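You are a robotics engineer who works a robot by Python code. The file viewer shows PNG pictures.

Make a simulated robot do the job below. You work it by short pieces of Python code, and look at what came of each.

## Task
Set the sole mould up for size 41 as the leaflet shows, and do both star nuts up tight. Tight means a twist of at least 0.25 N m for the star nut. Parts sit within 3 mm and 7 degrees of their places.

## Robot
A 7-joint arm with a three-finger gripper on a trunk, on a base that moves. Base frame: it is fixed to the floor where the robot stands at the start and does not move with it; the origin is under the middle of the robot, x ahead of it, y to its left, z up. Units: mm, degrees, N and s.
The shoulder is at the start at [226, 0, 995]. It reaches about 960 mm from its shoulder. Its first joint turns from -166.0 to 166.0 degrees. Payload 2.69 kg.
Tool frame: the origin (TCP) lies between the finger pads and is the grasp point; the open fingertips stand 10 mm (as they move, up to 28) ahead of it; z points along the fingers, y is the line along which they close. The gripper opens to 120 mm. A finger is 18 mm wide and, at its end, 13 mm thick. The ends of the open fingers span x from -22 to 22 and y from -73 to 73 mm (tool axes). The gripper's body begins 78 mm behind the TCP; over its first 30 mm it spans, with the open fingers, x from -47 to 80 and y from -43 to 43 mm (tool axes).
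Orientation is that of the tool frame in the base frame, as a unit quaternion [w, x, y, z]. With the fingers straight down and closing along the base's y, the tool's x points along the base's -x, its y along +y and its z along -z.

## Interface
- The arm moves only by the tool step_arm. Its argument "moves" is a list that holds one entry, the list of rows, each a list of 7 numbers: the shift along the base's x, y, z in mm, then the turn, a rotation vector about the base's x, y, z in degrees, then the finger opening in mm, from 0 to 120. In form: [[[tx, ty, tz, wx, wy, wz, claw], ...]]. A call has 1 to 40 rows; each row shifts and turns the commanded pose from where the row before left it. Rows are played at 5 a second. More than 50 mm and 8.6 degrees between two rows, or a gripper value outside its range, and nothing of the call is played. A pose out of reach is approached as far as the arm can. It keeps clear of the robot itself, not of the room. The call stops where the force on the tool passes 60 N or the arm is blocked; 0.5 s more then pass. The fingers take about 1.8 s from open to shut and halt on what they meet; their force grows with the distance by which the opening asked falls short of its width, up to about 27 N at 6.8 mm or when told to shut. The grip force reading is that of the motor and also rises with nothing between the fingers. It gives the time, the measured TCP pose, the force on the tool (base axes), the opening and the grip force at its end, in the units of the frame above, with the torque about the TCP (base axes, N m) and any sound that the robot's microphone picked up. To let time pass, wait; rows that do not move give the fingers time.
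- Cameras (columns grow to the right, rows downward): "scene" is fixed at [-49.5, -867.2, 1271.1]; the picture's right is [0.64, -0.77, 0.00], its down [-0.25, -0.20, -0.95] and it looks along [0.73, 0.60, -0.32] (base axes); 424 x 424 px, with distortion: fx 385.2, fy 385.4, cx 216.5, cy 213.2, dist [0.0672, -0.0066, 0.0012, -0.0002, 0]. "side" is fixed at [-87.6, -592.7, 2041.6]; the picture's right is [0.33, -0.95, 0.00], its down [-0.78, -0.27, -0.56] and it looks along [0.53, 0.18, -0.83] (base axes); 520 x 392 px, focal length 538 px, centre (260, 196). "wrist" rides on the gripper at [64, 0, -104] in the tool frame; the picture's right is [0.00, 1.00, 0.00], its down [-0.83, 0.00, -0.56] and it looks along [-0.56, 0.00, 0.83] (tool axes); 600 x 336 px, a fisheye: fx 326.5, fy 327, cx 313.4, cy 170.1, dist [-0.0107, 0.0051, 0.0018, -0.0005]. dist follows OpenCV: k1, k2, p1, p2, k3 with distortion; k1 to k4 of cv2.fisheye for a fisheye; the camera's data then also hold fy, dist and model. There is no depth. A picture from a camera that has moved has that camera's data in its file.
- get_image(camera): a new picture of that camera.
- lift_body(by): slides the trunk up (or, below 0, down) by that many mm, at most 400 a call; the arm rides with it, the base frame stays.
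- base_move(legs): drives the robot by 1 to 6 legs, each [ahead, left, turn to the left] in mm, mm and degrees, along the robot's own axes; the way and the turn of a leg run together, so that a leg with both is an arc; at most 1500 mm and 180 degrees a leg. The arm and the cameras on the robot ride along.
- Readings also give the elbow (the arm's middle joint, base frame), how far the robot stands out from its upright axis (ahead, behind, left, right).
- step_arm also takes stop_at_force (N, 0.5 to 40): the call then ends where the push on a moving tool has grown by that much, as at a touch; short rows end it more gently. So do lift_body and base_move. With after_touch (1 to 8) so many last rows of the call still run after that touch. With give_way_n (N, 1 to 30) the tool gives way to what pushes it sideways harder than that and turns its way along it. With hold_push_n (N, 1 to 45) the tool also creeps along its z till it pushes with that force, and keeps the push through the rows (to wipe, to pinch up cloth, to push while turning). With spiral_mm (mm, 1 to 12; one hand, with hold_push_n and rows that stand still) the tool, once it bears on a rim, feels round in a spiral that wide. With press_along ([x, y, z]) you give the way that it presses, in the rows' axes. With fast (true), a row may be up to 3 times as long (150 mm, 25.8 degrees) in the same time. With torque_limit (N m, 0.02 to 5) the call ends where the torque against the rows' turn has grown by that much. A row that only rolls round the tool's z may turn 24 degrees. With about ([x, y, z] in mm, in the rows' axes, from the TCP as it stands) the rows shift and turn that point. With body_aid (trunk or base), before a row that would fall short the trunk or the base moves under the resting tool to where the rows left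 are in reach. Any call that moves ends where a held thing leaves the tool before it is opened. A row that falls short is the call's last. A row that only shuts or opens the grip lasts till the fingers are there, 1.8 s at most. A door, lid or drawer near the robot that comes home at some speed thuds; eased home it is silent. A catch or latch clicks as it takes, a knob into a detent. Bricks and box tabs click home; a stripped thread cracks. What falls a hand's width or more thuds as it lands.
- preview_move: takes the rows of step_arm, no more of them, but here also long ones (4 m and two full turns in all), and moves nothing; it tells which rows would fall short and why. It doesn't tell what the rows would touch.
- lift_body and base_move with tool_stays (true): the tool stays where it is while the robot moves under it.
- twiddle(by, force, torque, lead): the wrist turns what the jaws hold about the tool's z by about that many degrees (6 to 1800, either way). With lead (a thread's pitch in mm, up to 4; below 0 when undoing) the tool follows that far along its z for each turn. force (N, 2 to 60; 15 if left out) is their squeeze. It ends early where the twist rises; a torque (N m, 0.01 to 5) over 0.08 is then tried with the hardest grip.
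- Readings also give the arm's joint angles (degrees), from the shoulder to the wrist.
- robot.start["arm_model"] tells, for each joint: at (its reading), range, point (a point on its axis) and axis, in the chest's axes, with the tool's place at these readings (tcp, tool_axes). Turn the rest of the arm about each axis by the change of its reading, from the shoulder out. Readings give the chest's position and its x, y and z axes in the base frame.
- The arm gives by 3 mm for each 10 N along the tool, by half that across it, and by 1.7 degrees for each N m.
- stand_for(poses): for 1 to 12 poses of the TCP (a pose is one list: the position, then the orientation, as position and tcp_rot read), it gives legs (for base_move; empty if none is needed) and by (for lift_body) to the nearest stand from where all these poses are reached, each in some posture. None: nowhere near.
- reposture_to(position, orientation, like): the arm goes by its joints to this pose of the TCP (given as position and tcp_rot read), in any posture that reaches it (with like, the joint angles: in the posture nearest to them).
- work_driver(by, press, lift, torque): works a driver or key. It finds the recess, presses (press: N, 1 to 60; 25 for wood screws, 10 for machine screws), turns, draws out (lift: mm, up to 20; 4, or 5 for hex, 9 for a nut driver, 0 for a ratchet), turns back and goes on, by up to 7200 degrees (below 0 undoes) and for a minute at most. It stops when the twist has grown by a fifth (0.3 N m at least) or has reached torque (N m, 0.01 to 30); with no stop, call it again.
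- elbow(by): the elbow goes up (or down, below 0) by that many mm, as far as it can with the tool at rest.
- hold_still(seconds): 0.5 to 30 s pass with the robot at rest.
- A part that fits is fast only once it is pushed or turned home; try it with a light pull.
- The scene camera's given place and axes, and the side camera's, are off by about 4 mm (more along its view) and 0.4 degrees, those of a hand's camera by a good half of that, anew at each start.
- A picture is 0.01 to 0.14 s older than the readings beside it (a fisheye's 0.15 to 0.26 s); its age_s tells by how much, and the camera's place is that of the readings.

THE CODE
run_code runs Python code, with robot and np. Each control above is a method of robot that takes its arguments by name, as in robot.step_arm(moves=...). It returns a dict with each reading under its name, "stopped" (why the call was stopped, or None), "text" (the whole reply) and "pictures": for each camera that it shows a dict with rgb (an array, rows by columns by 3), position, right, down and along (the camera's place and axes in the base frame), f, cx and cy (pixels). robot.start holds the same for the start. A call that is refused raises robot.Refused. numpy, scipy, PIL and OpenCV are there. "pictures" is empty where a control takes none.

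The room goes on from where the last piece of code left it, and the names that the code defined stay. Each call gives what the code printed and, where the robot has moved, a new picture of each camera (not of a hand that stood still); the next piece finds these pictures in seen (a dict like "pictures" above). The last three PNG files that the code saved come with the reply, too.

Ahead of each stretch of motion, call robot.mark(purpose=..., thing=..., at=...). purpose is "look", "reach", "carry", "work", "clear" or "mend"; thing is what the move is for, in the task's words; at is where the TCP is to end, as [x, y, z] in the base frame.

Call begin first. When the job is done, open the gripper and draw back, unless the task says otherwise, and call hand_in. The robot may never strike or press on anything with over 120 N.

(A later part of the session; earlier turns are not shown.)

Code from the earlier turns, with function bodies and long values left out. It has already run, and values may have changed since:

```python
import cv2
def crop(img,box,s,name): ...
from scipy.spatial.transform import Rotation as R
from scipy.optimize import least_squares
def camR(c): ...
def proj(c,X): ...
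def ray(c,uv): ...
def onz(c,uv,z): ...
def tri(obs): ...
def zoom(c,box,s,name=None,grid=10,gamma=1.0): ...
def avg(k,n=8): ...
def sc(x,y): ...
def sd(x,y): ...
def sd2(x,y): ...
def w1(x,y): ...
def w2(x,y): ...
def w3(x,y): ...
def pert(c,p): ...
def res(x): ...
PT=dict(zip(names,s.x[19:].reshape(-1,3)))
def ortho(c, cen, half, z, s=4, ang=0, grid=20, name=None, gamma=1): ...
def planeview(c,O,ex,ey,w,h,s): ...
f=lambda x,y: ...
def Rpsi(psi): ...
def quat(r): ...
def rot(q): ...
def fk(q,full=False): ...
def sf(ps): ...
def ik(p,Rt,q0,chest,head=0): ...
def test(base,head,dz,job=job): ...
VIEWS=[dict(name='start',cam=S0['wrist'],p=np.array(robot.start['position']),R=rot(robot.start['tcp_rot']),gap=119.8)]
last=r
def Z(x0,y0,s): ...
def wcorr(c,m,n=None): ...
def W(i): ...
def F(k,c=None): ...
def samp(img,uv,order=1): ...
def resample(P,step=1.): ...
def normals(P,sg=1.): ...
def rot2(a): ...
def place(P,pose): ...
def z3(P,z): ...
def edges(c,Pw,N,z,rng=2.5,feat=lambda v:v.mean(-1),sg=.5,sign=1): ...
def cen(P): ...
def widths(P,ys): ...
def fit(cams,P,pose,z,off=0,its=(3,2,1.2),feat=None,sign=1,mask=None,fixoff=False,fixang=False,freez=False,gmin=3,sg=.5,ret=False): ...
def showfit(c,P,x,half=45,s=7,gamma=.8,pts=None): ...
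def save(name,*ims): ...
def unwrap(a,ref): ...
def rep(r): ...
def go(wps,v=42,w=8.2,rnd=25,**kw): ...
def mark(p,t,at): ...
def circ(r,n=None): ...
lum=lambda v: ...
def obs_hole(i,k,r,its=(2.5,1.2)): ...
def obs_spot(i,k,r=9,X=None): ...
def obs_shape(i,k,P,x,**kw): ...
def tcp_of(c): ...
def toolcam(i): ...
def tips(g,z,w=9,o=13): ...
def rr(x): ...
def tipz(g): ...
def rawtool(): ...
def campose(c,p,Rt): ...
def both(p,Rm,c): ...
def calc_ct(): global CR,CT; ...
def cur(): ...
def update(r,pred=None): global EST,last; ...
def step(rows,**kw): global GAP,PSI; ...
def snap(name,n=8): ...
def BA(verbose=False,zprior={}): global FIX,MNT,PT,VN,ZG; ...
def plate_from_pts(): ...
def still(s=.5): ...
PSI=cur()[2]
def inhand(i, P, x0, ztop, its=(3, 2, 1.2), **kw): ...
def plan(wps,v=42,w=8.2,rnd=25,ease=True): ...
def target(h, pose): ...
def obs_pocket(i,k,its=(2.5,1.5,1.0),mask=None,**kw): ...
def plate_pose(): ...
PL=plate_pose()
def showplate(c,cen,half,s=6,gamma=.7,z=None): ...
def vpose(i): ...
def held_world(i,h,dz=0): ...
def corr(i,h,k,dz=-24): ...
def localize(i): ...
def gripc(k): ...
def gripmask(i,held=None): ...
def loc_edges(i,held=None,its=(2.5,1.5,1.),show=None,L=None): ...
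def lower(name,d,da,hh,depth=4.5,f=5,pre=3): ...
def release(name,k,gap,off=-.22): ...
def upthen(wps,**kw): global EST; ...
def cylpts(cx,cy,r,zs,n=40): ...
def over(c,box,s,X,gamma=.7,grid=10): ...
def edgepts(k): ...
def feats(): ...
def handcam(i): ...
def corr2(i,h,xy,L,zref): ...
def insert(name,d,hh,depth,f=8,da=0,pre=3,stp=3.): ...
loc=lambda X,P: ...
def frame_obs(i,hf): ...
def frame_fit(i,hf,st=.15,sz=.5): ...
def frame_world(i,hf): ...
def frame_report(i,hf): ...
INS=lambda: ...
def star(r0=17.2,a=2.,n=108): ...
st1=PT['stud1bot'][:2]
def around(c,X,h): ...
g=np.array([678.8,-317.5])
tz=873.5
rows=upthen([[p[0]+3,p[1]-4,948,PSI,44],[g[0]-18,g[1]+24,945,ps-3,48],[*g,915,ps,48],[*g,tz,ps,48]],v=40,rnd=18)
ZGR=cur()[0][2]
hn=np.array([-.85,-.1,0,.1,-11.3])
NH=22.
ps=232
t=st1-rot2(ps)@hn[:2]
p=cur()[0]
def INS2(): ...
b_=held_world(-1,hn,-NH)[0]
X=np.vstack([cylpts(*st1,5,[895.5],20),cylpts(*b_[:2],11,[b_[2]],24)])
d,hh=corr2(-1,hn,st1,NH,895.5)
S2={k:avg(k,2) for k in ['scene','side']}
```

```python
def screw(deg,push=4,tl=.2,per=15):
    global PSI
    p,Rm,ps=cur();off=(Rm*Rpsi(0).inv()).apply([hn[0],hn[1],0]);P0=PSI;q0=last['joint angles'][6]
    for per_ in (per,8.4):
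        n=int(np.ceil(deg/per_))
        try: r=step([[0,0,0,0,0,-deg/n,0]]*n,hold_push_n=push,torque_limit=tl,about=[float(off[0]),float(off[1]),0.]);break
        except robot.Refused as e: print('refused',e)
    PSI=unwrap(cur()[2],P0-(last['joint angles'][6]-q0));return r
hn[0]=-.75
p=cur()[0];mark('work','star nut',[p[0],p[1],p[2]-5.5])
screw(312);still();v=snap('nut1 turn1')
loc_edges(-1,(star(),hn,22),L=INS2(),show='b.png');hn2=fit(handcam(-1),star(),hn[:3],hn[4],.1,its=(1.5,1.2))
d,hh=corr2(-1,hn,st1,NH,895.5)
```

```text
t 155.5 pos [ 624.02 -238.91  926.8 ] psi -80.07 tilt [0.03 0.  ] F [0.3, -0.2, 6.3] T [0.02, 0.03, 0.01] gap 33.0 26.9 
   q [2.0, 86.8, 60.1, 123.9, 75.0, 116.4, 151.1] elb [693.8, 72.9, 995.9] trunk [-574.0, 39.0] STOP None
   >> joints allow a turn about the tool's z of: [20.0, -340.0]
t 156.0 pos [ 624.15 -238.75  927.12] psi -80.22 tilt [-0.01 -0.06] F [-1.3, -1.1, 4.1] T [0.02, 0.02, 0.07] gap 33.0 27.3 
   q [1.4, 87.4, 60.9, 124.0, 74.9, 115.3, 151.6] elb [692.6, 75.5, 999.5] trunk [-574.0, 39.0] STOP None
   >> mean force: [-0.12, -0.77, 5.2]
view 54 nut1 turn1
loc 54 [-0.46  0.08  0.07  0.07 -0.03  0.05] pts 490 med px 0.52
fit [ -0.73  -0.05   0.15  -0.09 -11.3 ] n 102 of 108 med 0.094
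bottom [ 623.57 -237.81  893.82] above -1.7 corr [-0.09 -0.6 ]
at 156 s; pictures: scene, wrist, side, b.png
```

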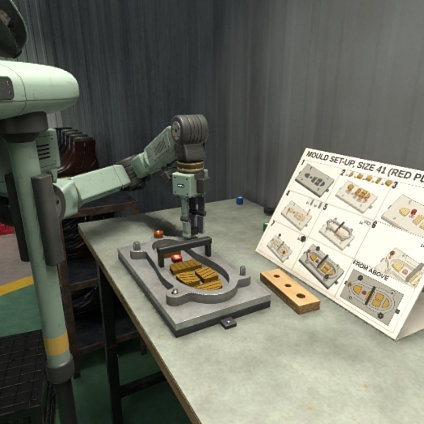

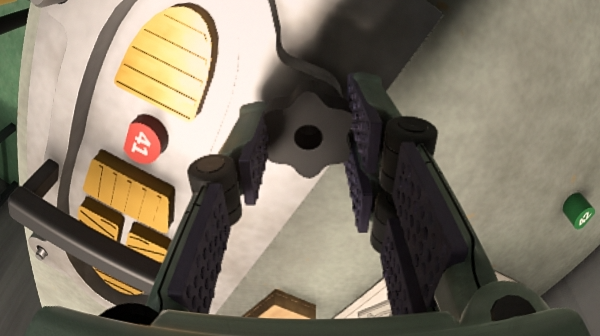

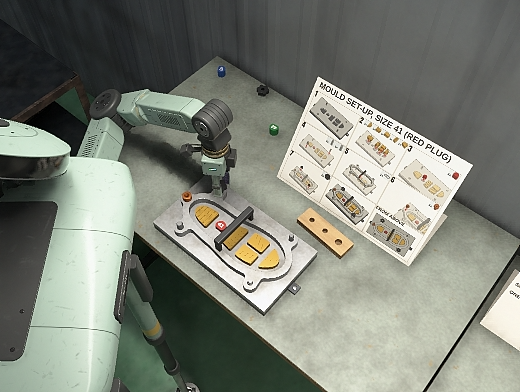

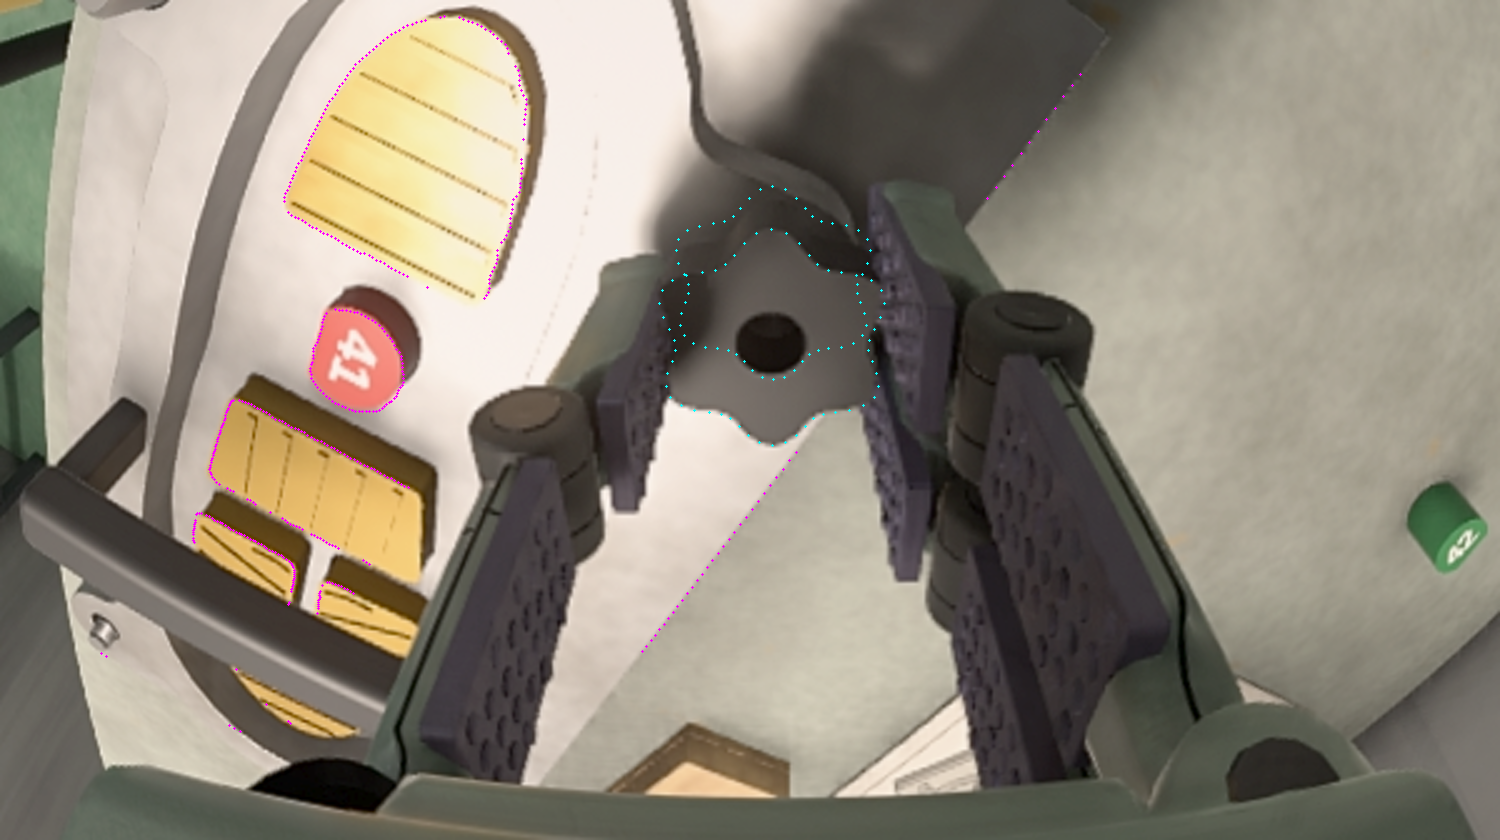

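```python
step([[0,0,1.4,0,0,0,0],[0,0,1.3,0,0,0,0],[0,0,0,0,0,0,0],[0,0,0,0,0,0,0],[0,0,0,0,0,0,0]])
v=snap('nut1 pull');loc_edges(-1,(star(),hn,22),L=INS2());d,hh=corr2(-1,hn,st1,NH,895.5)
```

```text
meas-pred [-0.03  0.01 -2.72] [-0.06 -0.06  0.03]
t 157.1 pos [ 624.11 -238.74  927.11] psi -80.19 tilt [ 0.05 -0.12] F [2.0, -2.6, -2.1] T [-0.02, -0.01, -0.04] gap 33.0 26.8 
   q [-0.4, 90.7, 62.8, 124.1, 73.3, 111.7, 152.6] elb [690.7, 88.5, 1020.6] trunk [-576.0, 37.0] STOP None
   >> mean force: [1.68, -2.82, -2.36]
   >> joints allow a turn about the tool's z of: [20.0, -340.0]
view 55 nut1 pull
loc 55 [-0.54  0.01  0.06  0.08 -0.03  0.02] pts 487 med px 0.43
bottom [ 623.47 -237.88  893.78] above -1.7 corr [ 0.01 -0.53]
at 157 s; pictures: scene, wrist, side
```

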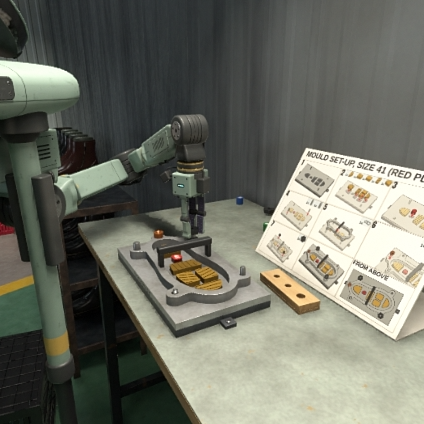

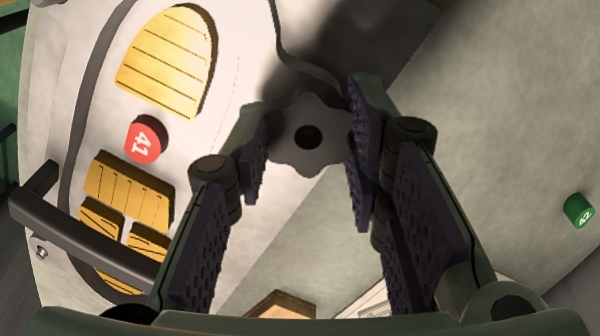

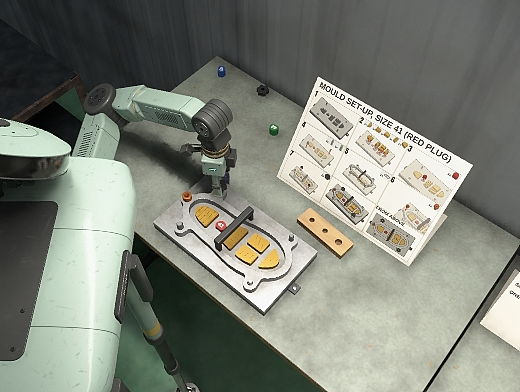

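```python
def rolls(deg,gap,per,first=(0,0,0)):
    s=np.sign(deg);rest=abs(deg)-16;n=int(np.ceil(rest/per))
    return [[*first,0,0,8*s,gap]]+[[0,0,0,0,0,s*rest/n,gap]]*n+[[0,0,0,0,0,8*s,gap]]
def nut_state(st,label,mask=True):
    v=snap(label,5);loc_edges(-1,(star(),hn,22),L=INS2())
    h=fit(handcam(-1),star(),[0,0,0],hn[4],-.1,its=(3,2,1.5,1.2),fixoff=True)
    h=fit(handcam(-1),star(),h[:3],hn[4],-.1,its=(1.2,),fixoff=True,freez=True)
    b=held_world(-1,h,-NH)[0];print('tcp',vpose(-1)[0],'nut bottom',b,'off',b[:2]-st);return h
def back(deg,shift):
    step([[0,0,0,0,0,0,48]]+rolls(deg,48,23.9,shift))
def fwd(deg,per=20,tl=.15,gap=30.5):
    global PSI
    P0=PSI;q0=last['joint angles'][6]
    r=step([[0,0,0,0,0,0,gap]]+rolls(-deg,gap,per,(0,0,-.5)),torque_limit=tl)
    PSI=unwrap(cur()[2],P0-(last['joint angles'][6]-q0));print('turned',P0-PSI);return r
back(300,(.07,.3,-.6))
h=nut_state(st1,'nut1 open')
```

```text
meas-pred [ 0.07 -0.45  0.84] [-0.18 -0.2   0.09]
t 160.9 pos [ 624.22 -238.69  926.97] psi 219.86 tilt [ 0.02 -0.2 ] F [0.3, 0.4, 0.9] T [-0.02, 0.02, 0.01] gap 47.7 0.0 
   q [-8.8, 110.6, 72.7, 124.3, 63.6, 91.7, -139.6] elb [650.2, 123.3, 1135.8] trunk [-576.0, 37.0] STOP None
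   >> joints allow a turn about the tool's z of: [320.0, -40.0]
view 56 nut1 open
loc 56 [ 0.44  0.21 -0.1   0.02 -0.04 -0.02] pts 102 med px 0.46
fit [ -0.12  -0.17   4.48  -0.1  -11.3 ] n 106 of 108 med 0.102
fit [ -0.27  -0.17   4.42  -0.1  -11.05] n 106 of 108 med 0.141
tcp [ 624.72 -238.42  926.82] nut bottom [ 624.85 -238.22  893.77] off [1.37 0.2 ]
at 161 s; pictures: scene, wrist, side
```

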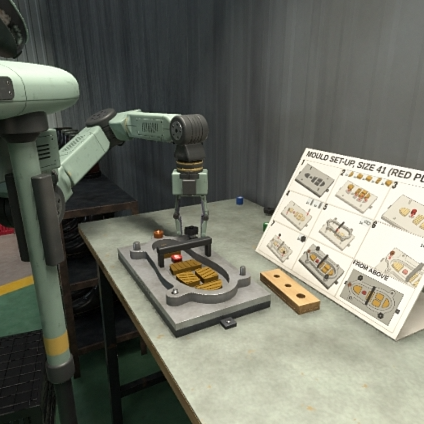

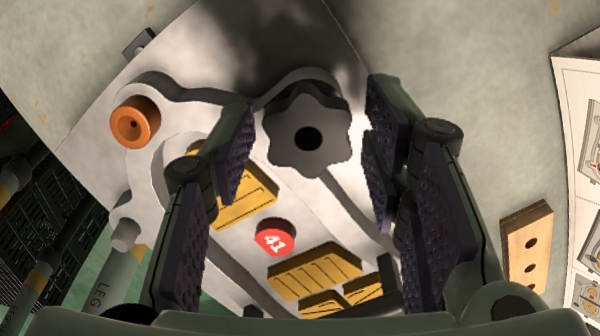

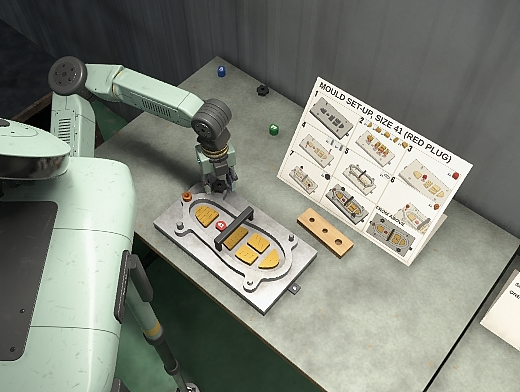

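```python
r=fwd(240)
if not r['stopped']:
    h=nut_state(st1,'nut1 s2')
    back(240,(0,0,-.5));h=nut_state(st1,'nut1 open')
    r=fwd(240);h=nut_state(st1,'nut1 s3')
S2={k:avg(k,2) for k in ['scene']}
save('a.png',zoom(W(-1),(240,40,380,180),5,None,gamma=.5),zoom(S2['scene'],np.array((165,200,215,250)),14,None,gamma=.6))
```

```text
meas-pred [-0.95  0.21  0.98] [ 0.13  0.42 -0.03]
t 164.7 pos [ 623.7  -238.57  927.  ] psi -20.16 tilt [-0.05  0.18] F [-2.5, -2.2, -0.3] T [-0.02, -0.02, 0.01] gap 32.8 6.8 
   q [-6.3, 104.0, 69.9, 124.0, 66.6, 98.3, 97.7] elb [667.5, 111.8, 1099.2] trunk [-576.0, 37.0] STOP None
   >> joints allow a turn about the tool's z of: [80.0, -280.0]
turned 240.01620102709026
view 57 nut1 s2
loc 57 [-0.   -0.25 -0.21 -0.02  0.01  0.  ] pts 60 med px 0.61
fit [ -0.37  -0.2    0.3   -0.1  -11.3 ] n 90 of 108 med 0.1
fit [ -0.81  -0.2    0.45  -0.1  -10.6 ] n 90 of 108 med 0.074
tcp [ 623.69 -238.86  926.8 ] nut bottom [ 622.83 -238.68  894.2 ] off [-0.64 -0.26]
   meas-pred [-0.27  0.62  1.37] [-0.1  -0.05  0.04]
t 168.4 pos [ 623.55 -238.23  927.26] psi 219.86 tilt [ 0.21 -0.1 ] F [-0.6, -0.7, 0.6] T [0.04, -0.03, -0.01] gap 48.2 0.0 
   q [-8.6, 109.6, 72.3, 124.4, 64.2, 92.5, -140.0] elb [656.1, 122.9, 1130.4] trunk [-576.0, 37.0] STOP None
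   >> joints allow a turn about the tool's z of: [320.0, -40.0]
view 58 nut1 open
loc 58 [ 0.38 -0.25  0.19 -0.03 -0.02  0.  ] pts 77 med px 0.45
fit [  0.32  -0.04   2.8   -0.1  -11.3 ] n 105 of 108 med 0.111
fit [  0.14  -0.04   2.82  -0.1  -10.99] n 105 of 108 med 0.146
tcp [ 623.97 -238.53  927.45] nut bottom [ 623.96 -238.66  894.46] off [ 0.49 -0.24]
   meas-pred [ 0.05  0.22 -1.05] [-0.03  0.08 -0.29]
t 172.2 pos [ 623.58 -238.11  926.18] psi -20.28 tilt [-0.06  0.21] F [-2.4, -2.4, 0.2] T [-0.12, 0.16, 0.05] gap 32.9 7.4 
   q [-6.0, 103.3, 69.6, 124.2, 67.2, 98.8, 97.6] elb [669.8, 113.7, 1093.4] trunk [-576.0, 37.0] STOP None
   >> joints allow a turn about the tool's z of: [80.0, -280.0]
turned 240.14441361703905
view 59 nut1 s3
loc 59 [-0.23 -0.49 -0.22 -0.04  0.03 -0.02] pts 49 med px 0.35
fit [ -0.24  -0.17   0.11  -0.1  -11.3 ] n 92 of 108 med 0.101
fit [ -0.59  -0.16   0.23  -0.1  -10.74] n 92 of 108 med 0.11
tcp [ 623.3  -238.7   925.95] nut bottom [ 622.64 -238.54  893.21] off [-0.84 -0.12]
at 172 s; pictures: scene, wrist, side, a.png
```

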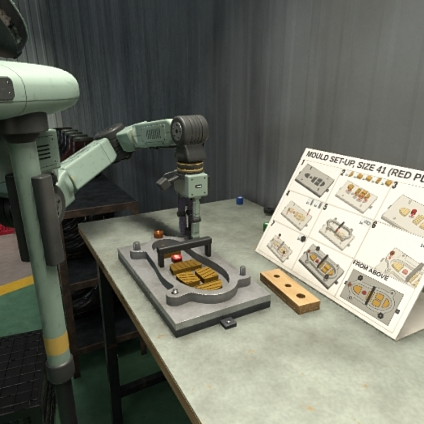

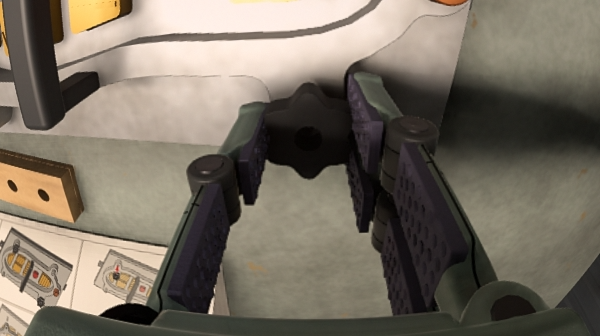

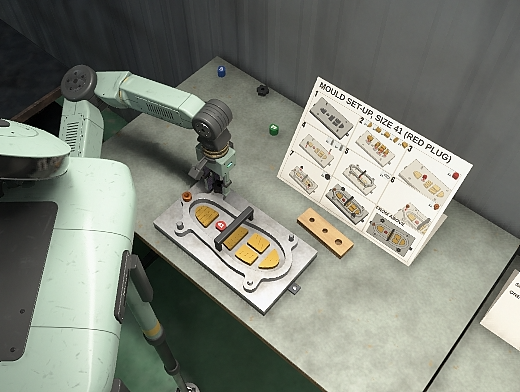

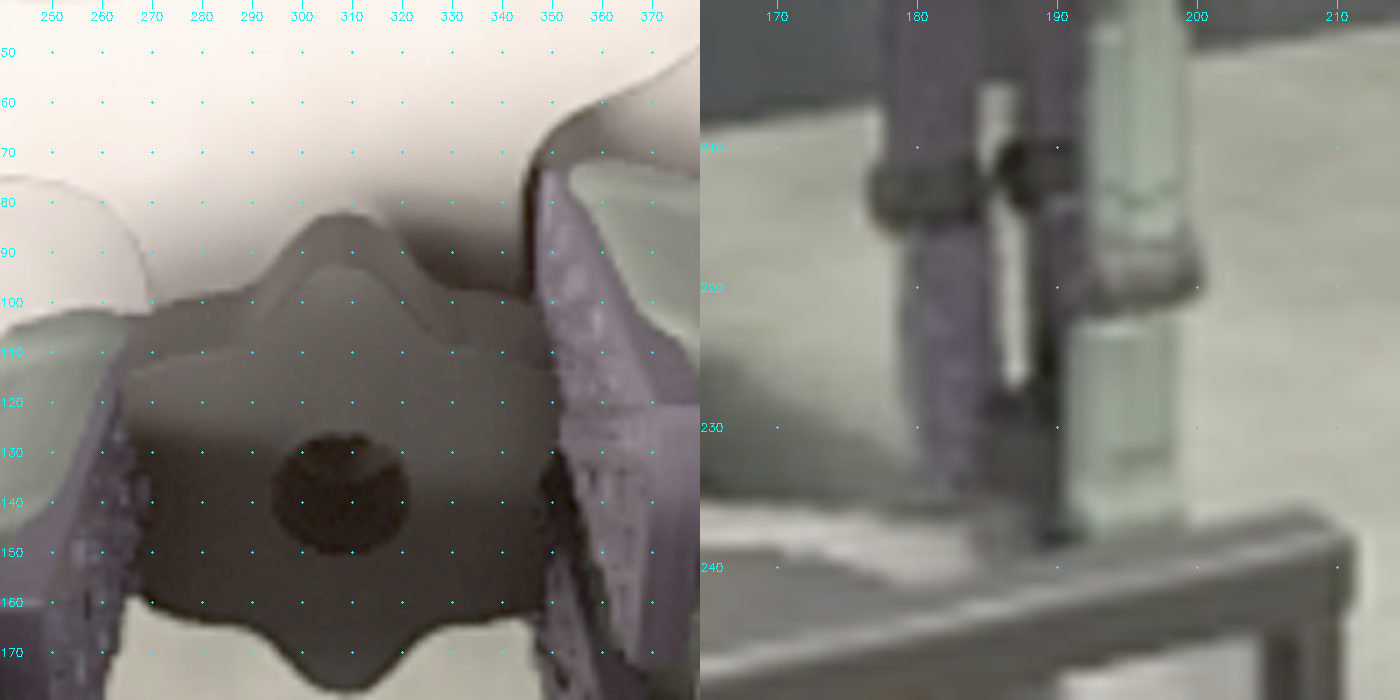

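```python
def relmove(i,j,zs=870):
    a,b=[cv2.cvtColor(VIEWS[k]['cam']['rgb'],cv2.COLOR_RGB2GRAY) for k in (i,j)]
    m=1-np.maximum(gripmask(i,(star(),hn,22)),gripmask(j,(star(),hn,22)));m=cv2.erode(m,np.ones((15,15),np.uint8))
    p=cv2.goodFeaturesToTrack(a,200,.02,7,mask=m);q,s_,_=cv2.calcOpticalFlowPyrLK(a,b,p,None,winSize=(13,13),maxLevel=1)
    p=p[s_[:,0]==1,0].astype(float);q=q[s_[:,0]==1,0].astype(float);c=W(i);X=onz(c,p,zs);L=loc(X,PL);ok=(abs(L[:,0])<200)&(abs(L[:,1])<260)&(L[:,0]>-105)
    s=least_squares(lambda n:np.r_[(proj(pert(c,n),X[ok])-q[ok]).ravel()/.15,n[3:]/.3],np.zeros(6),loss='cauchy');c2=pert(c,s.x)
    Rm=R.from_rotvec(s.x[3:],degrees=True);T=vpose(i)[0];print(i,j,ok.sum(),'tcp move',s.x[:3]+Rm.apply(T-c['position'])-(T-c['position']),'rot',s.x[3:]);return c,c2
def nutz(c,st,z0):
    x=fit(c,circ(5.4),[*st,0],z0,0,its=(2.5,1.5,1),feat=lum,fixang=True,gmin=1.5)
    d=ray(c,proj(c,[x[0],x[1],z0]))[0];t=np.linalg.norm(st-c['position'][:2])/np.linalg.norm(d[:2]);return c['position'][2]+t*d[2]
for i,j in [(57,59),(56,58),(54,55)]:
    c,c2=relmove(i,j);a,b=nutz(c,st1,915),nutz(c2,st1,915);print('nut top',a,b,b-a)
```

```text
57 59 66 tcp move [-0.44  0.29 -0.71] rot [-0.2  -0.05  0.29]
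fit [ 623.59 -239.1    -0.      0.05  915.  ] n 36 of 36 med 0.104
fit [ 622.81 -238.71    0.      0.02  915.  ] n 36 of 36 med 0.095
nut top 915.6581230025965 914.0484860168085 -1.609636985788029
56 58 55 tcp move [ 0.18  0.43 -0.79] rot [-0.09 -0.12  1.75]
fit [ 624.58 -238.36    0.      0.14  915.  ] n 36 of 36 med 0.012
fit [ 625.09 -237.67   -0.      0.11  915.  ] n 36 of 36 med 0.013
nut top 913.322332099992 911.8182299093481 -1.5041021906438345
54 55 135 tcp move [-0.    0.07  0.01] rot [-0.03  0.03 -0.04]
fit [ 623.48 -238.16    0.      0.16  915.  ] n 36 of 36 med 0.012
fit [ 623.47 -238.09    0.      0.17  915.  ] n 36 of 36 med 0.01
nut top 914.5187585771104 914.3873704991687 -0.13138807794166496
at 172 s; pictures: none, as the robot has not moved
```

```python
for k in range(4):
    back(240,(-.2 if k==0 else 0,-.2 if k==0 else 0,-.5))
    r=fwd(240);h=nut_state(st1,'nut1 s%d'%(k+4))
    if r['stopped'] or abs(h[2])>8: break
S2={k:avg(k,2) for k in ['scene']}
save('a.png',zoom(W(-1),(240,40,380,180),5,None,gamma=.5),zoom(S2['scene'],np.array((165,200,215,250)),14,None,gamma=.6))
```

```text
meas-pred [ 0.13 -0.49  0.81] [-0.23  0.1   0.26]
t 175.4 pos [ 623.45 -238.58  926.13] psi 219.85 tilt [ 0.16 -0.17] F [0.3, -1.5, 0.4] T [0.04, 0.01, 0.0] gap 48.6 0.0 
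   q [-8.3, 108.8, 72.2, 124.5, 64.8, 93.0, -140.4] elb [658.5, 122.6, 1126.4] trunk [-576.0, 37.0] STOP None
   >> joints allow a turn about the tool's z of: [320.0, -40.0]
   meas-pred [-0.16  0.3  -0.64] [-0.06  0.25  0.  ]
t 179.6 pos [ 623.36 -238.41  925.27] psi -20.15 tilt [-0.06  0.2 ] F [0.4, 0.0, 0.4] T [-0.05, 0.03, -0.05] gap 32.8 7.7 
   q [-5.9, 103.1, 69.7, 124.2, 67.3, 98.9, 97.2] elb [668.5, 113.5, 1091.2] trunk [-576.0, 37.0] STOP None
   >> joints allow a turn about the tool's z of: [80.0, -280.0]
turned 239.99948028365316
view 60 nut1 s4
loc 60 [-0.15  0.3  -0.67  0.02  0.01 -0.02] pts 211 med px 0.27
fit [ -0.33  -0.16   0.22  -0.1  -11.3 ] n 87 of 108 med 0.1
fit [ -0.57  -0.15   0.32  -0.1  -10.93] n 87 of 108 med 0.099
tcp [ 623.19 -238.09  924.58] nut bottom [ 622.57 -237.92  891.65] off [-0.91  0.5 ]
   meas-pred [0.53 0.19 0.16] [-0.07  0.    0.11]
t 183.7 pos [ 623.65 -238.31  924.86] psi 219.91 tilt [ 0.2  -0.08] F [-0.3, 0.3, 0.0] T [0.01, 0.03, 0.01] gap 48.4 0.0 
   q [-8.8, 110.6, 72.9, 124.5, 63.8, 91.5, -139.6] elb [651.9, 121.6, 1134.5] trunk [-576.0, 37.0] STOP None
   >> joints allow a turn about the tool's z of: [320.0, -40.0]
   meas-pred [ 0.43 -0.48 -0.48] [-0.03  0.15 -0.48]
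t 187.6 pos [ 624.08 -238.79  923.88] psi -20.58 tilt [-0.18  0.18] F [-0.6, 0.6, 0.5] T [0.01, -0.04, 0.04] gap 32.7 5.6 
   q [-6.4, 104.0, 70.3, 124.3, 67.0, 97.7, 98.1] elb [668.7, 115.5, 1098.0] trunk [-576.0, 37.0] STOP None
   >> joints allow a turn about the tool's z of: [80.0, -280.0]
turned 240.48162314986138
view 61 nut1 s5
loc 61 [-0.22 -0.75  0.35 -0.09  0.03  0.01] pts 114 med px 0.58
fit [ -0.5   -0.11   0.29  -0.1  -11.3 ] n 91 of 108 med 0.102
fit [ -0.72  -0.08   0.29  -0.1  -10.94] n 91 of 108 med 0.114
tcp [ 623.81 -239.69  924.24] nut bottom [ 622.99 -239.46  891.3 ] off [-0.48 -1.04]
   meas-pred [-1.46  0.03 -0.07] [-0.15  0.02  0.26]
t 191.0 pos [ 623.28 -238.78  923.35] psi 219.56 tilt [ 0.23 -0.01] F [-0.2, -0.1, 0.1] T [0.03, 0.02, 0.0] gap 48.3 0.1 
   q [-8.4, 109.4, 72.7, 124.7, 64.6, 92.3, -140.0] elb [655.4, 118.7, 1126.8] trunk [-576.0, 37.0] STOP None
   >> joints allow a turn about the tool's z of: [320.0, -40.0]
t 194.4 pos [ 623.32 -238.63  923.72] psi 41.20 tilt [-0.23 -0.08] F [0.3, 0.6, 0.0] T [0.01, 0.05, -0.08] gap 34.0 9.3 
   q [-6.3, 103.1, 70.0, 124.4, 67.5, 98.3, 36.1] elb [669.7, 115.9, 1092.1] trunk [-577.0, 37.0] STOP stopped in row 13: the torque grew by the amount asked; the commanded pose is now the measured one
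   >> joints allow a turn about the tool's z of: [140.0, -210.0]
   >> stopped in row 13: the torque grew by the amount asked; the commanded pose is now the measured one
turned 178.3532778071468
view 62 nut1 s6
loc 62 [-0.21  0.5  -0.15  0.08  0.02 -0.13] pts 142 med px 0.33
fit [ -0.93  -0.01  -3.    -0.1  -11.3 ] n 90 of 108 med 0.192
fit [ -1.45   0.03  -3.17  -0.1  -10.43] n 89 of 108 med 0.112
tcp [ 623.17 -238.1   923.6 ] nut bottom [ 621.92 -239.03  891.18] off [-1.56 -0.61]
at 194 s; pictures: scene, wrist, side, a.png
```

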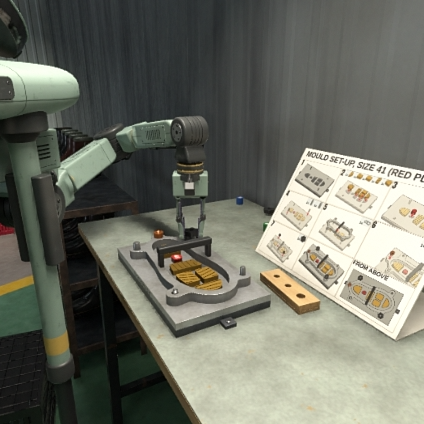

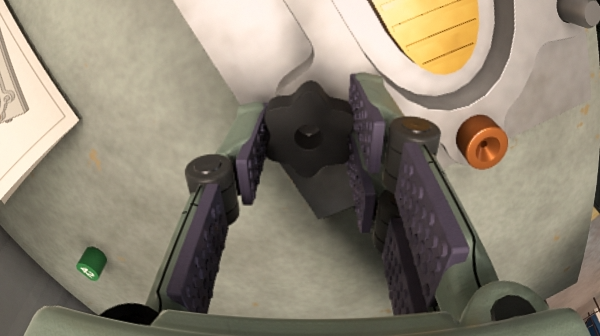

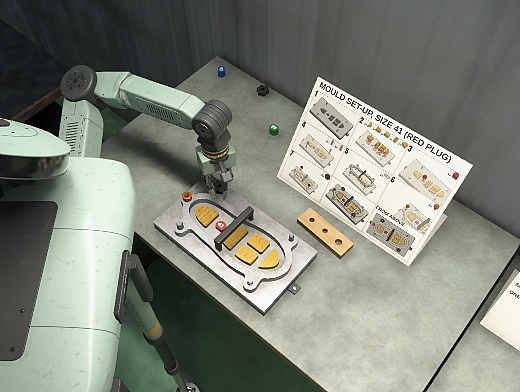

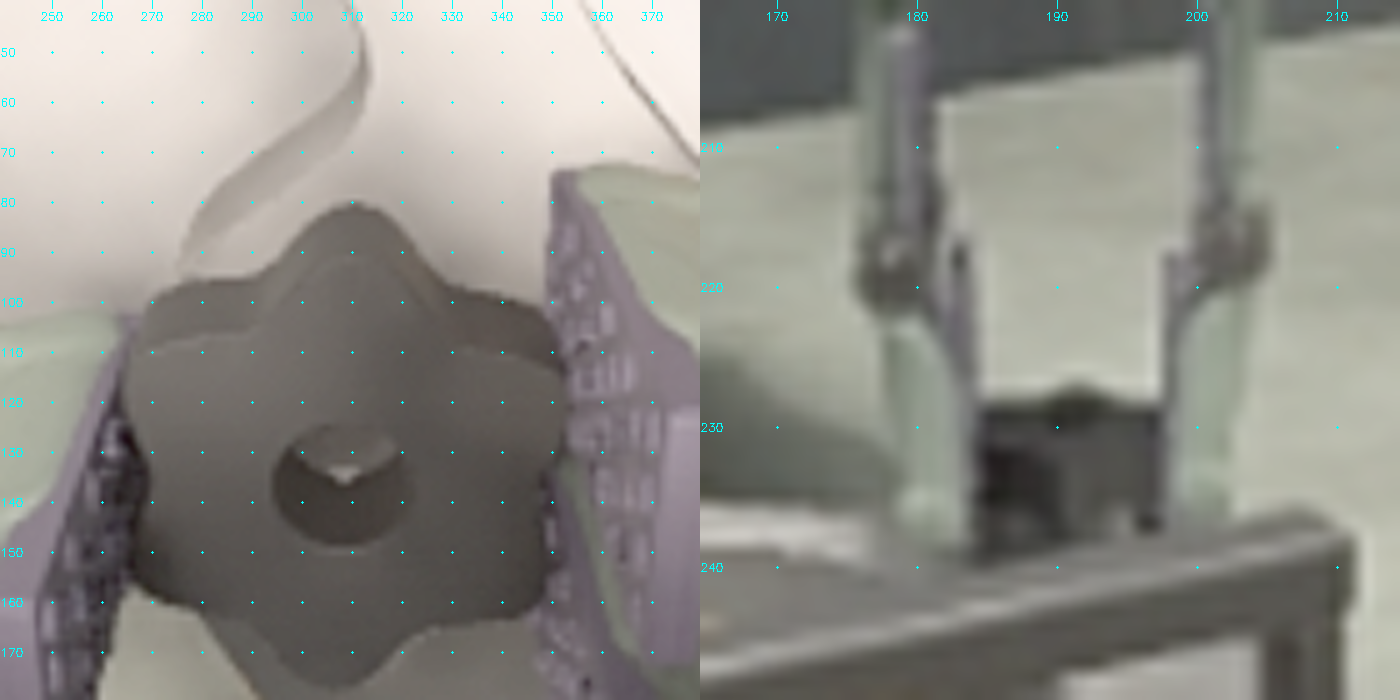

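```python
def torque(n=5):
    T=[]
    for k in range(n): r=robot.hold_still(seconds=.5);T.append(r['wrist_torque'])
    update(r);print('torque',np.array(T)[:,2],np.mean(T,0),'gap',r['finger_gap'],r['text'].split('\n')[-1]);return np.mean(T,0)[2]
step([[0,0,0,0,0,-3,30.5],[0,0,0,0,0,0,0]]);torque(3)
h=nut_state(st1,'nut1 pre');a0=PSI+h[2]
step([[0,0,0,0,0,-1.2,0]]*30,torque_limit=.4);torque(3)
h=nut_state(st1,'nut1 tight');print('nut turned',a0-(PSI+h[2]))
```

```text
meas-pred [-0.03  0.5  -0.06] [ 0.09 -0.06  0.08]
t 195.0 pos [ 623.3  -238.35  923.69] psi 38.24 tilt [-0.21 -0.02] F [0.8, 1.8, -0.6] T [0.02, -0.06, 0.06] gap 33.3 23.4 
   q [-6.0, 102.8, 69.9, 124.4, 67.7, 98.7, 38.7] elb [669.5, 113.7, 1088.3] trunk [-577.0, 37.0] STOP None
   >> joints allow a turn about the tool's z of: [140.0, -220.0]
torque [ 0.13 -0.04 -0.06] [ 0.06 -0.05  0.01] gap 33.0 chest axes: [[0.9426, 0.334, -0.0002], [-0.334, 0.9426, -0.0001], [0.0001, 0.0001, 1.0]]
view 63 nut1 pre
loc 63 [-0.27 -0.18 -0.19 -0.    0.01 -0.02] pts 129 med px 0.19
fit [ -0.63  -0.21  -0.56  -0.1  -11.3 ] n 92 of 108 med 0.152
fit [ -0.94  -0.22  -0.59  -0.1  -10.75] n 92 of 108 med 0.135
tcp [ 623.01 -238.33  923.43] nut bottom [ 622.3  -239.06  890.68] off [-1.17 -0.64]
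t 197.6 pos [ 623.28 -238.41  923.73] psi 36.96 tilt [-0.1   0.05] F [1.7, 0.8, -0.4] T [-0.04, 0.04, -0.25] gap 33.0 23.4 
   q [-5.9, 102.7, 69.8, 124.5, 67.8, 98.9, 40.0] elb [671.4, 111.6, 1090.1] trunk [-576.0, 37.0] STOP stopped in row 3: the torque grew by the amount asked; the commanded pose is now the measured one
   >> joints allow a turn about the tool's z of: [130.0, -220.0]
   >> stopped in row 3: the torque grew by the amount asked; the commanded pose is now the measured one
torque [-0.17 -0.12 -0.19] [ 0.19  0.03 -0.16] gap 33.0 chest axes: [[0.9426, 0.334, 0.0], [-0.334, 0.9426, 0.0], [0.0, 0.0, 1.0]]
view 64 nut1 tight
loc 64 [-0.46  0.16  0.04  0.03  0.03 -0.  ] pts 130 med px 0.16
fit [ -0.46  -0.1    0.11  -0.1  -11.3 ] n 88 of 108 med 0.179
fit [ -0.74  -0.1    0.2   -0.1  -10.81] n 88 of 108 med 0.146
tcp [ 622.89 -238.58  923.42] nut bottom [ 622.25 -239.03  890.61] off [-1.22 -0.61]
nut turned 0.504894059340792
at 199 s; pictures: scene, wrist, side
```

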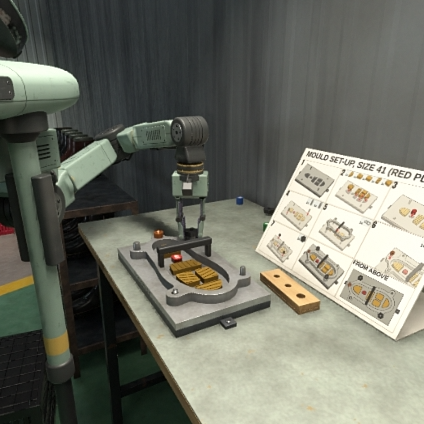

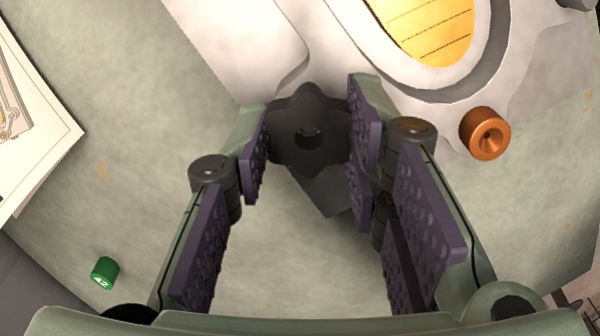

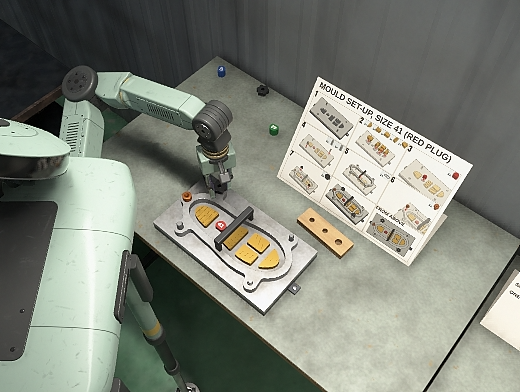

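```python
def torque(n=4):
    T=[]
    for k in range(n): r=robot.hold_still(seconds=.5);T.append(r['wrist_torque'])
    update(r);print('   torque',np.array(T)[:,2],np.mean(T,0),'gap',r['finger_gap'],r['finger_force'],'psi %.2f'%cur()[2]);return np.median(np.array(T)[:,2])
for k in range(4):
    r=step([[0,0,0,0,0,-.8,0]]);T=torque(3)
    if T>.36 or r['stopped']: break
h=nut_state(st1,'nut1 tight');print('nut turned',a0-(cur()[2]+h[2]))
```

```text
meas-pred [ 0.03 -0.01  0.01] [ 0.01 -0.    0.77]
t 199.4 pos [ 623.42 -238.8   923.4 ] psi 37.27 tilt [-0.15  0.11] F [-0.3, 0.5, 0.4] T [-0.17, -0.08, 0.18] gap 33.0 23.5 
   q [-5.9, 102.7, 69.9, 124.4, 67.8, 98.9, 39.7] elb [670.6, 112.4, 1090.8] trunk [-576.0, 37.0] STOP None
   >> joints allow a turn about the tool's z of: [130.0, -220.0]
   torque [0.18 0.27 0.13] [-0.02 -0.08  0.19] gap 33.0 23.1 psi 37.01
   meas-pred [-0.84  0.74 -0.24] [-0.01  0.04  0.48]
t 201.3 pos [ 623.08 -238.87  923.91] psi 36.45 tilt [-0.1   0.11] F [-0.2, 0.1, -0.9] T [0.11, 0.02, 0.44] gap 33.0 23.4 
   q [-5.9, 102.6, 69.8, 124.4, 67.8, 98.9, 40.2] elb [670.6, 112.4, 1090.8] trunk [-576.0, 37.0] STOP None
   >> joints allow a turn about the tool's z of: [130.0, -220.0]
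   torque [0.27 0.29 0.25] [0.02 0.05 0.27] gap 33.0 23.8 psi 36.17
   meas-pred [-0.    0.02 -0.01] [-0.06 -0.01  0.77]
t 203.2 pos [ 622.82 -238.42  923.66] psi 36.14 tilt [-0.12  0.01] F [-0.5, 0.0, 1.2] T [0.17, 0.1, 0.43] gap 33.0 23.5 
   q [-5.8, 102.5, 69.8, 124.4, 67.9, 99.0, 40.8] elb [673.6, 113.9, 1089.9] trunk [-576.0, 37.0] STOP None
   >> joints allow a turn about the tool's z of: [130.0, -220.0]
   torque [0.34 0.31 0.2 ] [ 0.04 -0.07  0.28] gap 33.2 23.3 psi 35.50
   meas-pred [ 0.01 -0.05 -0.04] [ 0.04 -0.05  0.58]
t 205.0 pos [ 622.7  -238.53  924.03] psi 35.28 tilt [0.08 0.34] F [-0.6, 0.8, -0.1] T [-0.29, -0.12, 0.39] gap 33.2 23.9 
   q [-5.7, 102.6, 69.8, 124.4, 68.0, 99.2, 41.5] elb [675.1, 111.9, 1089.2] trunk [-576.0, 37.0] STOP None
   >> joints allow a turn about the tool's z of: [130.0, -220.0]
   torque [0.39 0.33 0.28] [0.06 0.03 0.33] gap 33.2 23.8 psi 34.77
view 65 nut1 tight
loc 65 [-0.57  0.08 -0.13  0.01  0.04  0.03] pts 124 med px 0.19
fit [ -0.48  -0.19   0.96  -0.1  -11.3 ] n 85 of 108 med 0.126
fit [ -0.8   -0.21   0.93  -0.1  -10.72] n 86 of 108 med 0.134
tcp [ 622.87 -238.58  923.37] nut bottom [ 622.31 -239.06  890.64] off [-1.17 -0.64]
nut turned 1.9491444543354106
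at 206 s; pictures: scene, wrist, side
```

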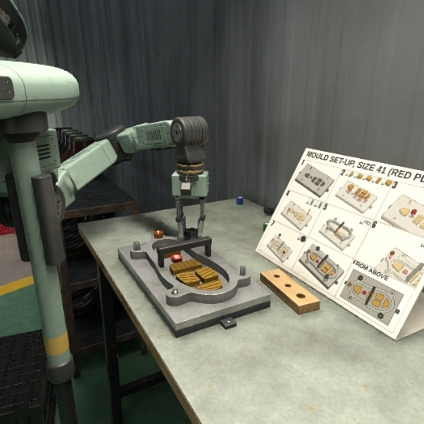

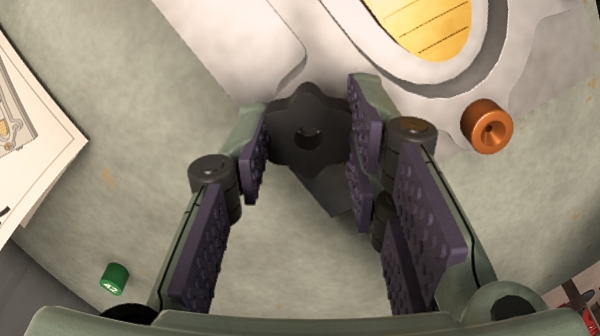

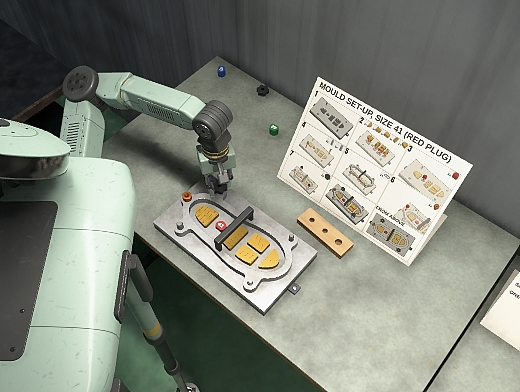

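```python
def nut_angle(label):
    v=snap(label,8);loc_edges(-1,(star(),hn,22),L=INS2())
    h=fit(handcam(-1),star(),[-.5,-.15,0],-11.,-.1,its=(2,1.5,1.2),fixoff=True);a=held_world(-1,h)[1];print('   nut angle %.2f'%a);return a
for i_ in (62,63,64,65):
    h=fit(handcam(i_),star(),[-.5,-.15,0],-11.,-.1,its=(2,1.5,1.2),fixoff=True);print(i_,held_world(i_,h)[1])
torque(8);nut_angle('rest')
```

```text
fit [ -1.1    0.01  -3.1   -0.1  -11.  ] n 92 of 108 med 0.123
62 37.97676695291511
fit [ -0.79  -0.21  -0.49  -0.1  -11.  ] n 92 of 108 med 0.146
63 37.74185557577141
fit [ -0.62  -0.12   0.13  -0.1  -11.  ] n 90 of 108 med 0.182
64 37.4207760957429
fit [ -0.65  -0.19   0.83  -0.1  -11.  ] n 86 of 108 med 0.116
65 35.63111364610183
   torque [0.23 0.18 0.23 0.25 0.25 0.18 0.19 0.21] [-0.01 -0.01  0.21] gap 33.2 23.2 psi 34.63
view 66 rest
loc 66 [-0.57  0.07 -0.11  0.    0.04  0.02] pts 128 med px 0.18
fit [ -0.63  -0.13   0.8   -0.1  -11.  ] n 90 of 108 med 0.127
   nut angle 35.46
at 211 s; pictures: scene, wrist, side
```

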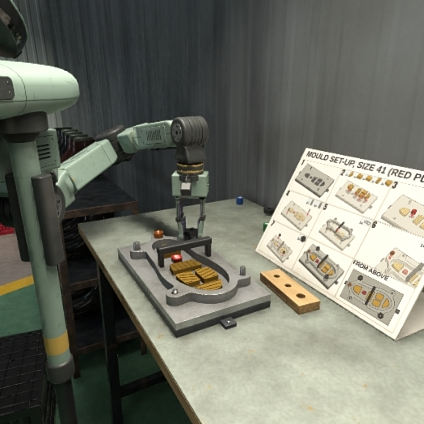

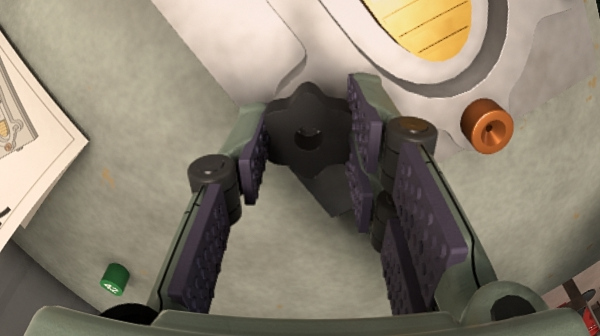

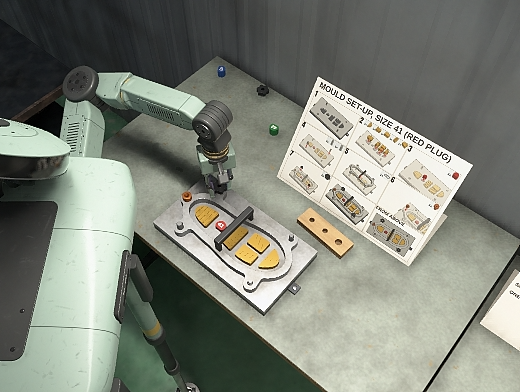

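```python
def tighten(deg,per=1.):
    n=int(round(deg/per));r=step([[0,0,0,0,0,-per,0]]*n);T=torque(2);a=nut_angle('t');return r,T,a
r,T,a=tighten(3)
if max(T,r['wrist_torque'][2])<.5 and not r['stopped']: r,T,a=tighten(4)
```

```text
meas-pred [-0.46  0.56 -0.12] [-0.09 -0.01  0.83]
t 211.5 pos [ 623.05 -238.08  923.31] psi 32.46 tilt [0.1  0.16] F [1.7, 1.1, -0.3] T [0.08, -0.08, 0.68] gap 33.2 23.3 
   q [-5.6, 102.1, 69.6, 124.5, 68.3, 99.6, 44.2] elb [670.7, 111.7, 1085.4] trunk [-576.0, 37.0] STOP None
   >> joints allow a turn about the tool's z of: [130.0, -220.0]
   torque [0.42 0.39] [ 0.03 -0.17  0.41] gap 33.2 23.7 psi 31.90
view 67 t
loc 67 [-0.25 -0.01  0.03 -0.    0.02  0.02] pts 125 med px 0.19
fit [ -0.6   -0.18   0.61  -0.1  -11.  ] n 91 of 108 med 0.174
   nut angle 32.54
at 213 s; pictures: scene, wrist, side
```

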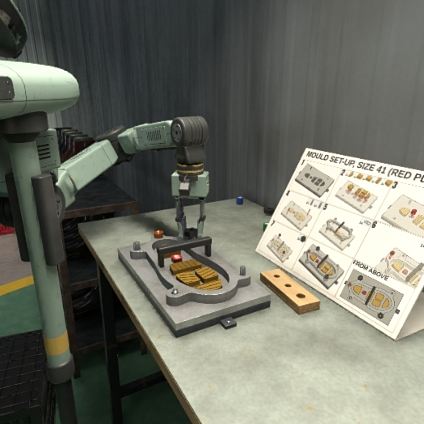

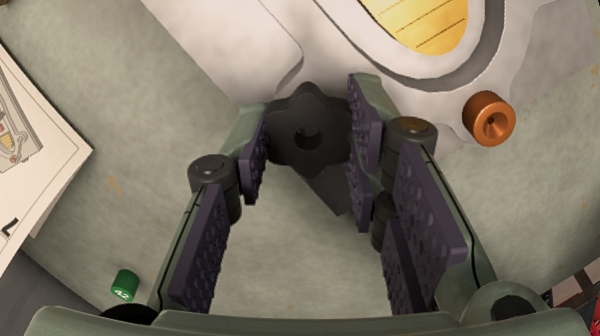

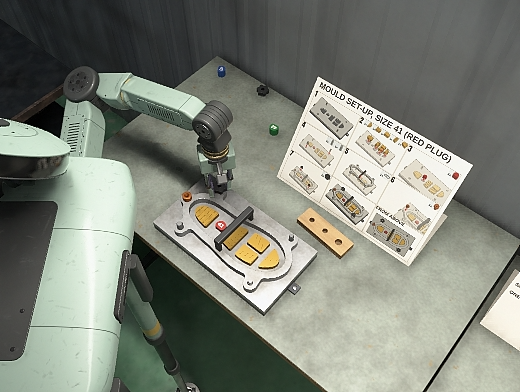

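```python
torque(10);nut_angle('rest')
```

```text
torque [0.35 0.42 0.38 0.33 0.31 0.28 0.26 0.32 0.3  0.27] [-0.05 -0.05  0.32] gap 33.2 23.7 psi 31.63
view 68 rest
loc 68 [-0.06  0.36  0.11  0.04  0.01 -0.02] pts 126 med px 0.23
fit [ -0.55  -0.19   0.76  -0.1  -11.  ] n 91 of 108 med 0.175
   nut angle 32.37
at 218 s; pictures: scene, wrist, side
```

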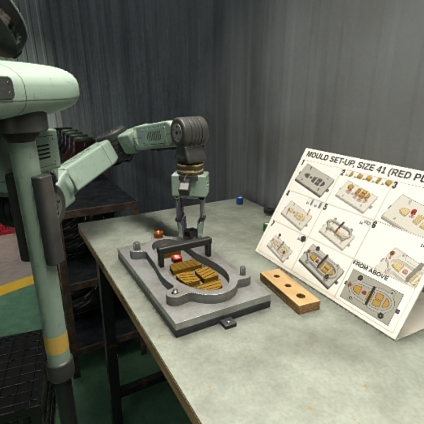

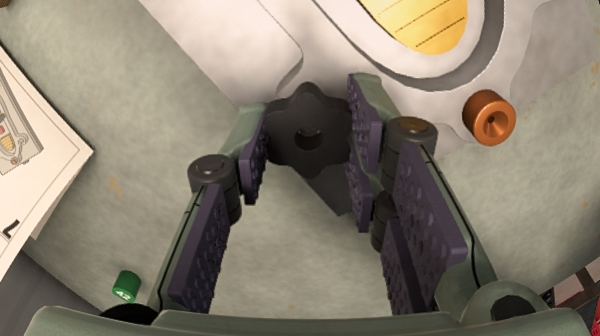

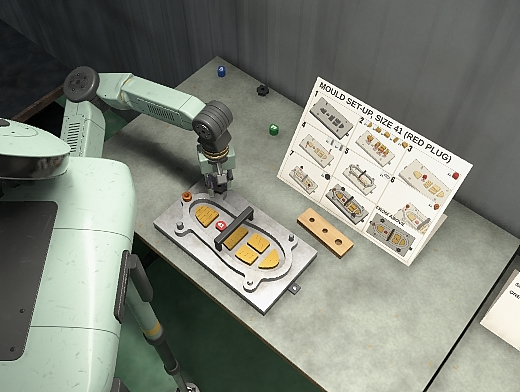

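```python
r,T,a=tighten(4)
for i_ in (1,2,4):
    x=fit(W(i_),star(),[*PT['nut2'][:2],0],861.3,0,its=(2,),fixoff=True,fixang=True)
sc_=[]
for a_ in range(0,60,3):
    s_=0
    for c in (W(1),W(2),W(4),F('side')):
        P=place(star(),[*PT['nut2'][:2],a_]);t,g=edges(c,P,normals(P),861.3,1.,None);s_+=g.sum()
    sc_.append(round(s_))
print(sc_)
save('a.png',*[ortho(c,PT['nut2'][:2],32,861.3,6,grid=10,gamma=.45) for c in (W(1),W(2),W(4),F('side'))])
```

```text
meas-pred [0.85 0.8  0.19] [-0.13  0.36  0.79]
t 218.8 pos [ 623.52 -238.33  923.42] psi 28.42 tilt [-0.14  0.21] F [-0.5, -0.5, -0.6] T [-0.08, 0.03, 0.78] gap 33.2 24.1 
   q [-6.7, 105.0, 71.0, 124.4, 66.7, 96.7, 49.5] elb [667.2, 116.4, 1105.6] trunk [-576.0, 37.0] STOP None
   >> joints allow a turn about the tool's z of: [120.0, -230.0]
   torque [0.55 0.52] [-0.29 -0.03  0.54] gap 33.3 24.3 psi 27.95
view 69 t
loc 69 [-0.33 -0.07  0.07 -0.01  0.02  0.03] pts 121 med px 0.18
fit [ -0.75  -0.21   2.01  -0.1  -11.  ] n 89 of 108 med 0.192
   nut angle 29.99
fit [1030.28 -215.9    -0.     -0.    861.3 ] n 27 of 108 med 1.041
fit [1030.76 -216.05   -0.      0.    861.3 ] n 27 of 108 med 0.77
fit [1030.12 -216.99   -0.      0.    861.3 ] n 24 of 108 med 0.707
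[1070, 983, 1042, 1102, 1099, 995, 1049, 1125, 1388, 2090, 3217, 4178, 4628, 4010, 3472, 2560, 1927, 1578, 1340, 1133]
at 220 s; pictures: scene, wrist, side, a.png
```

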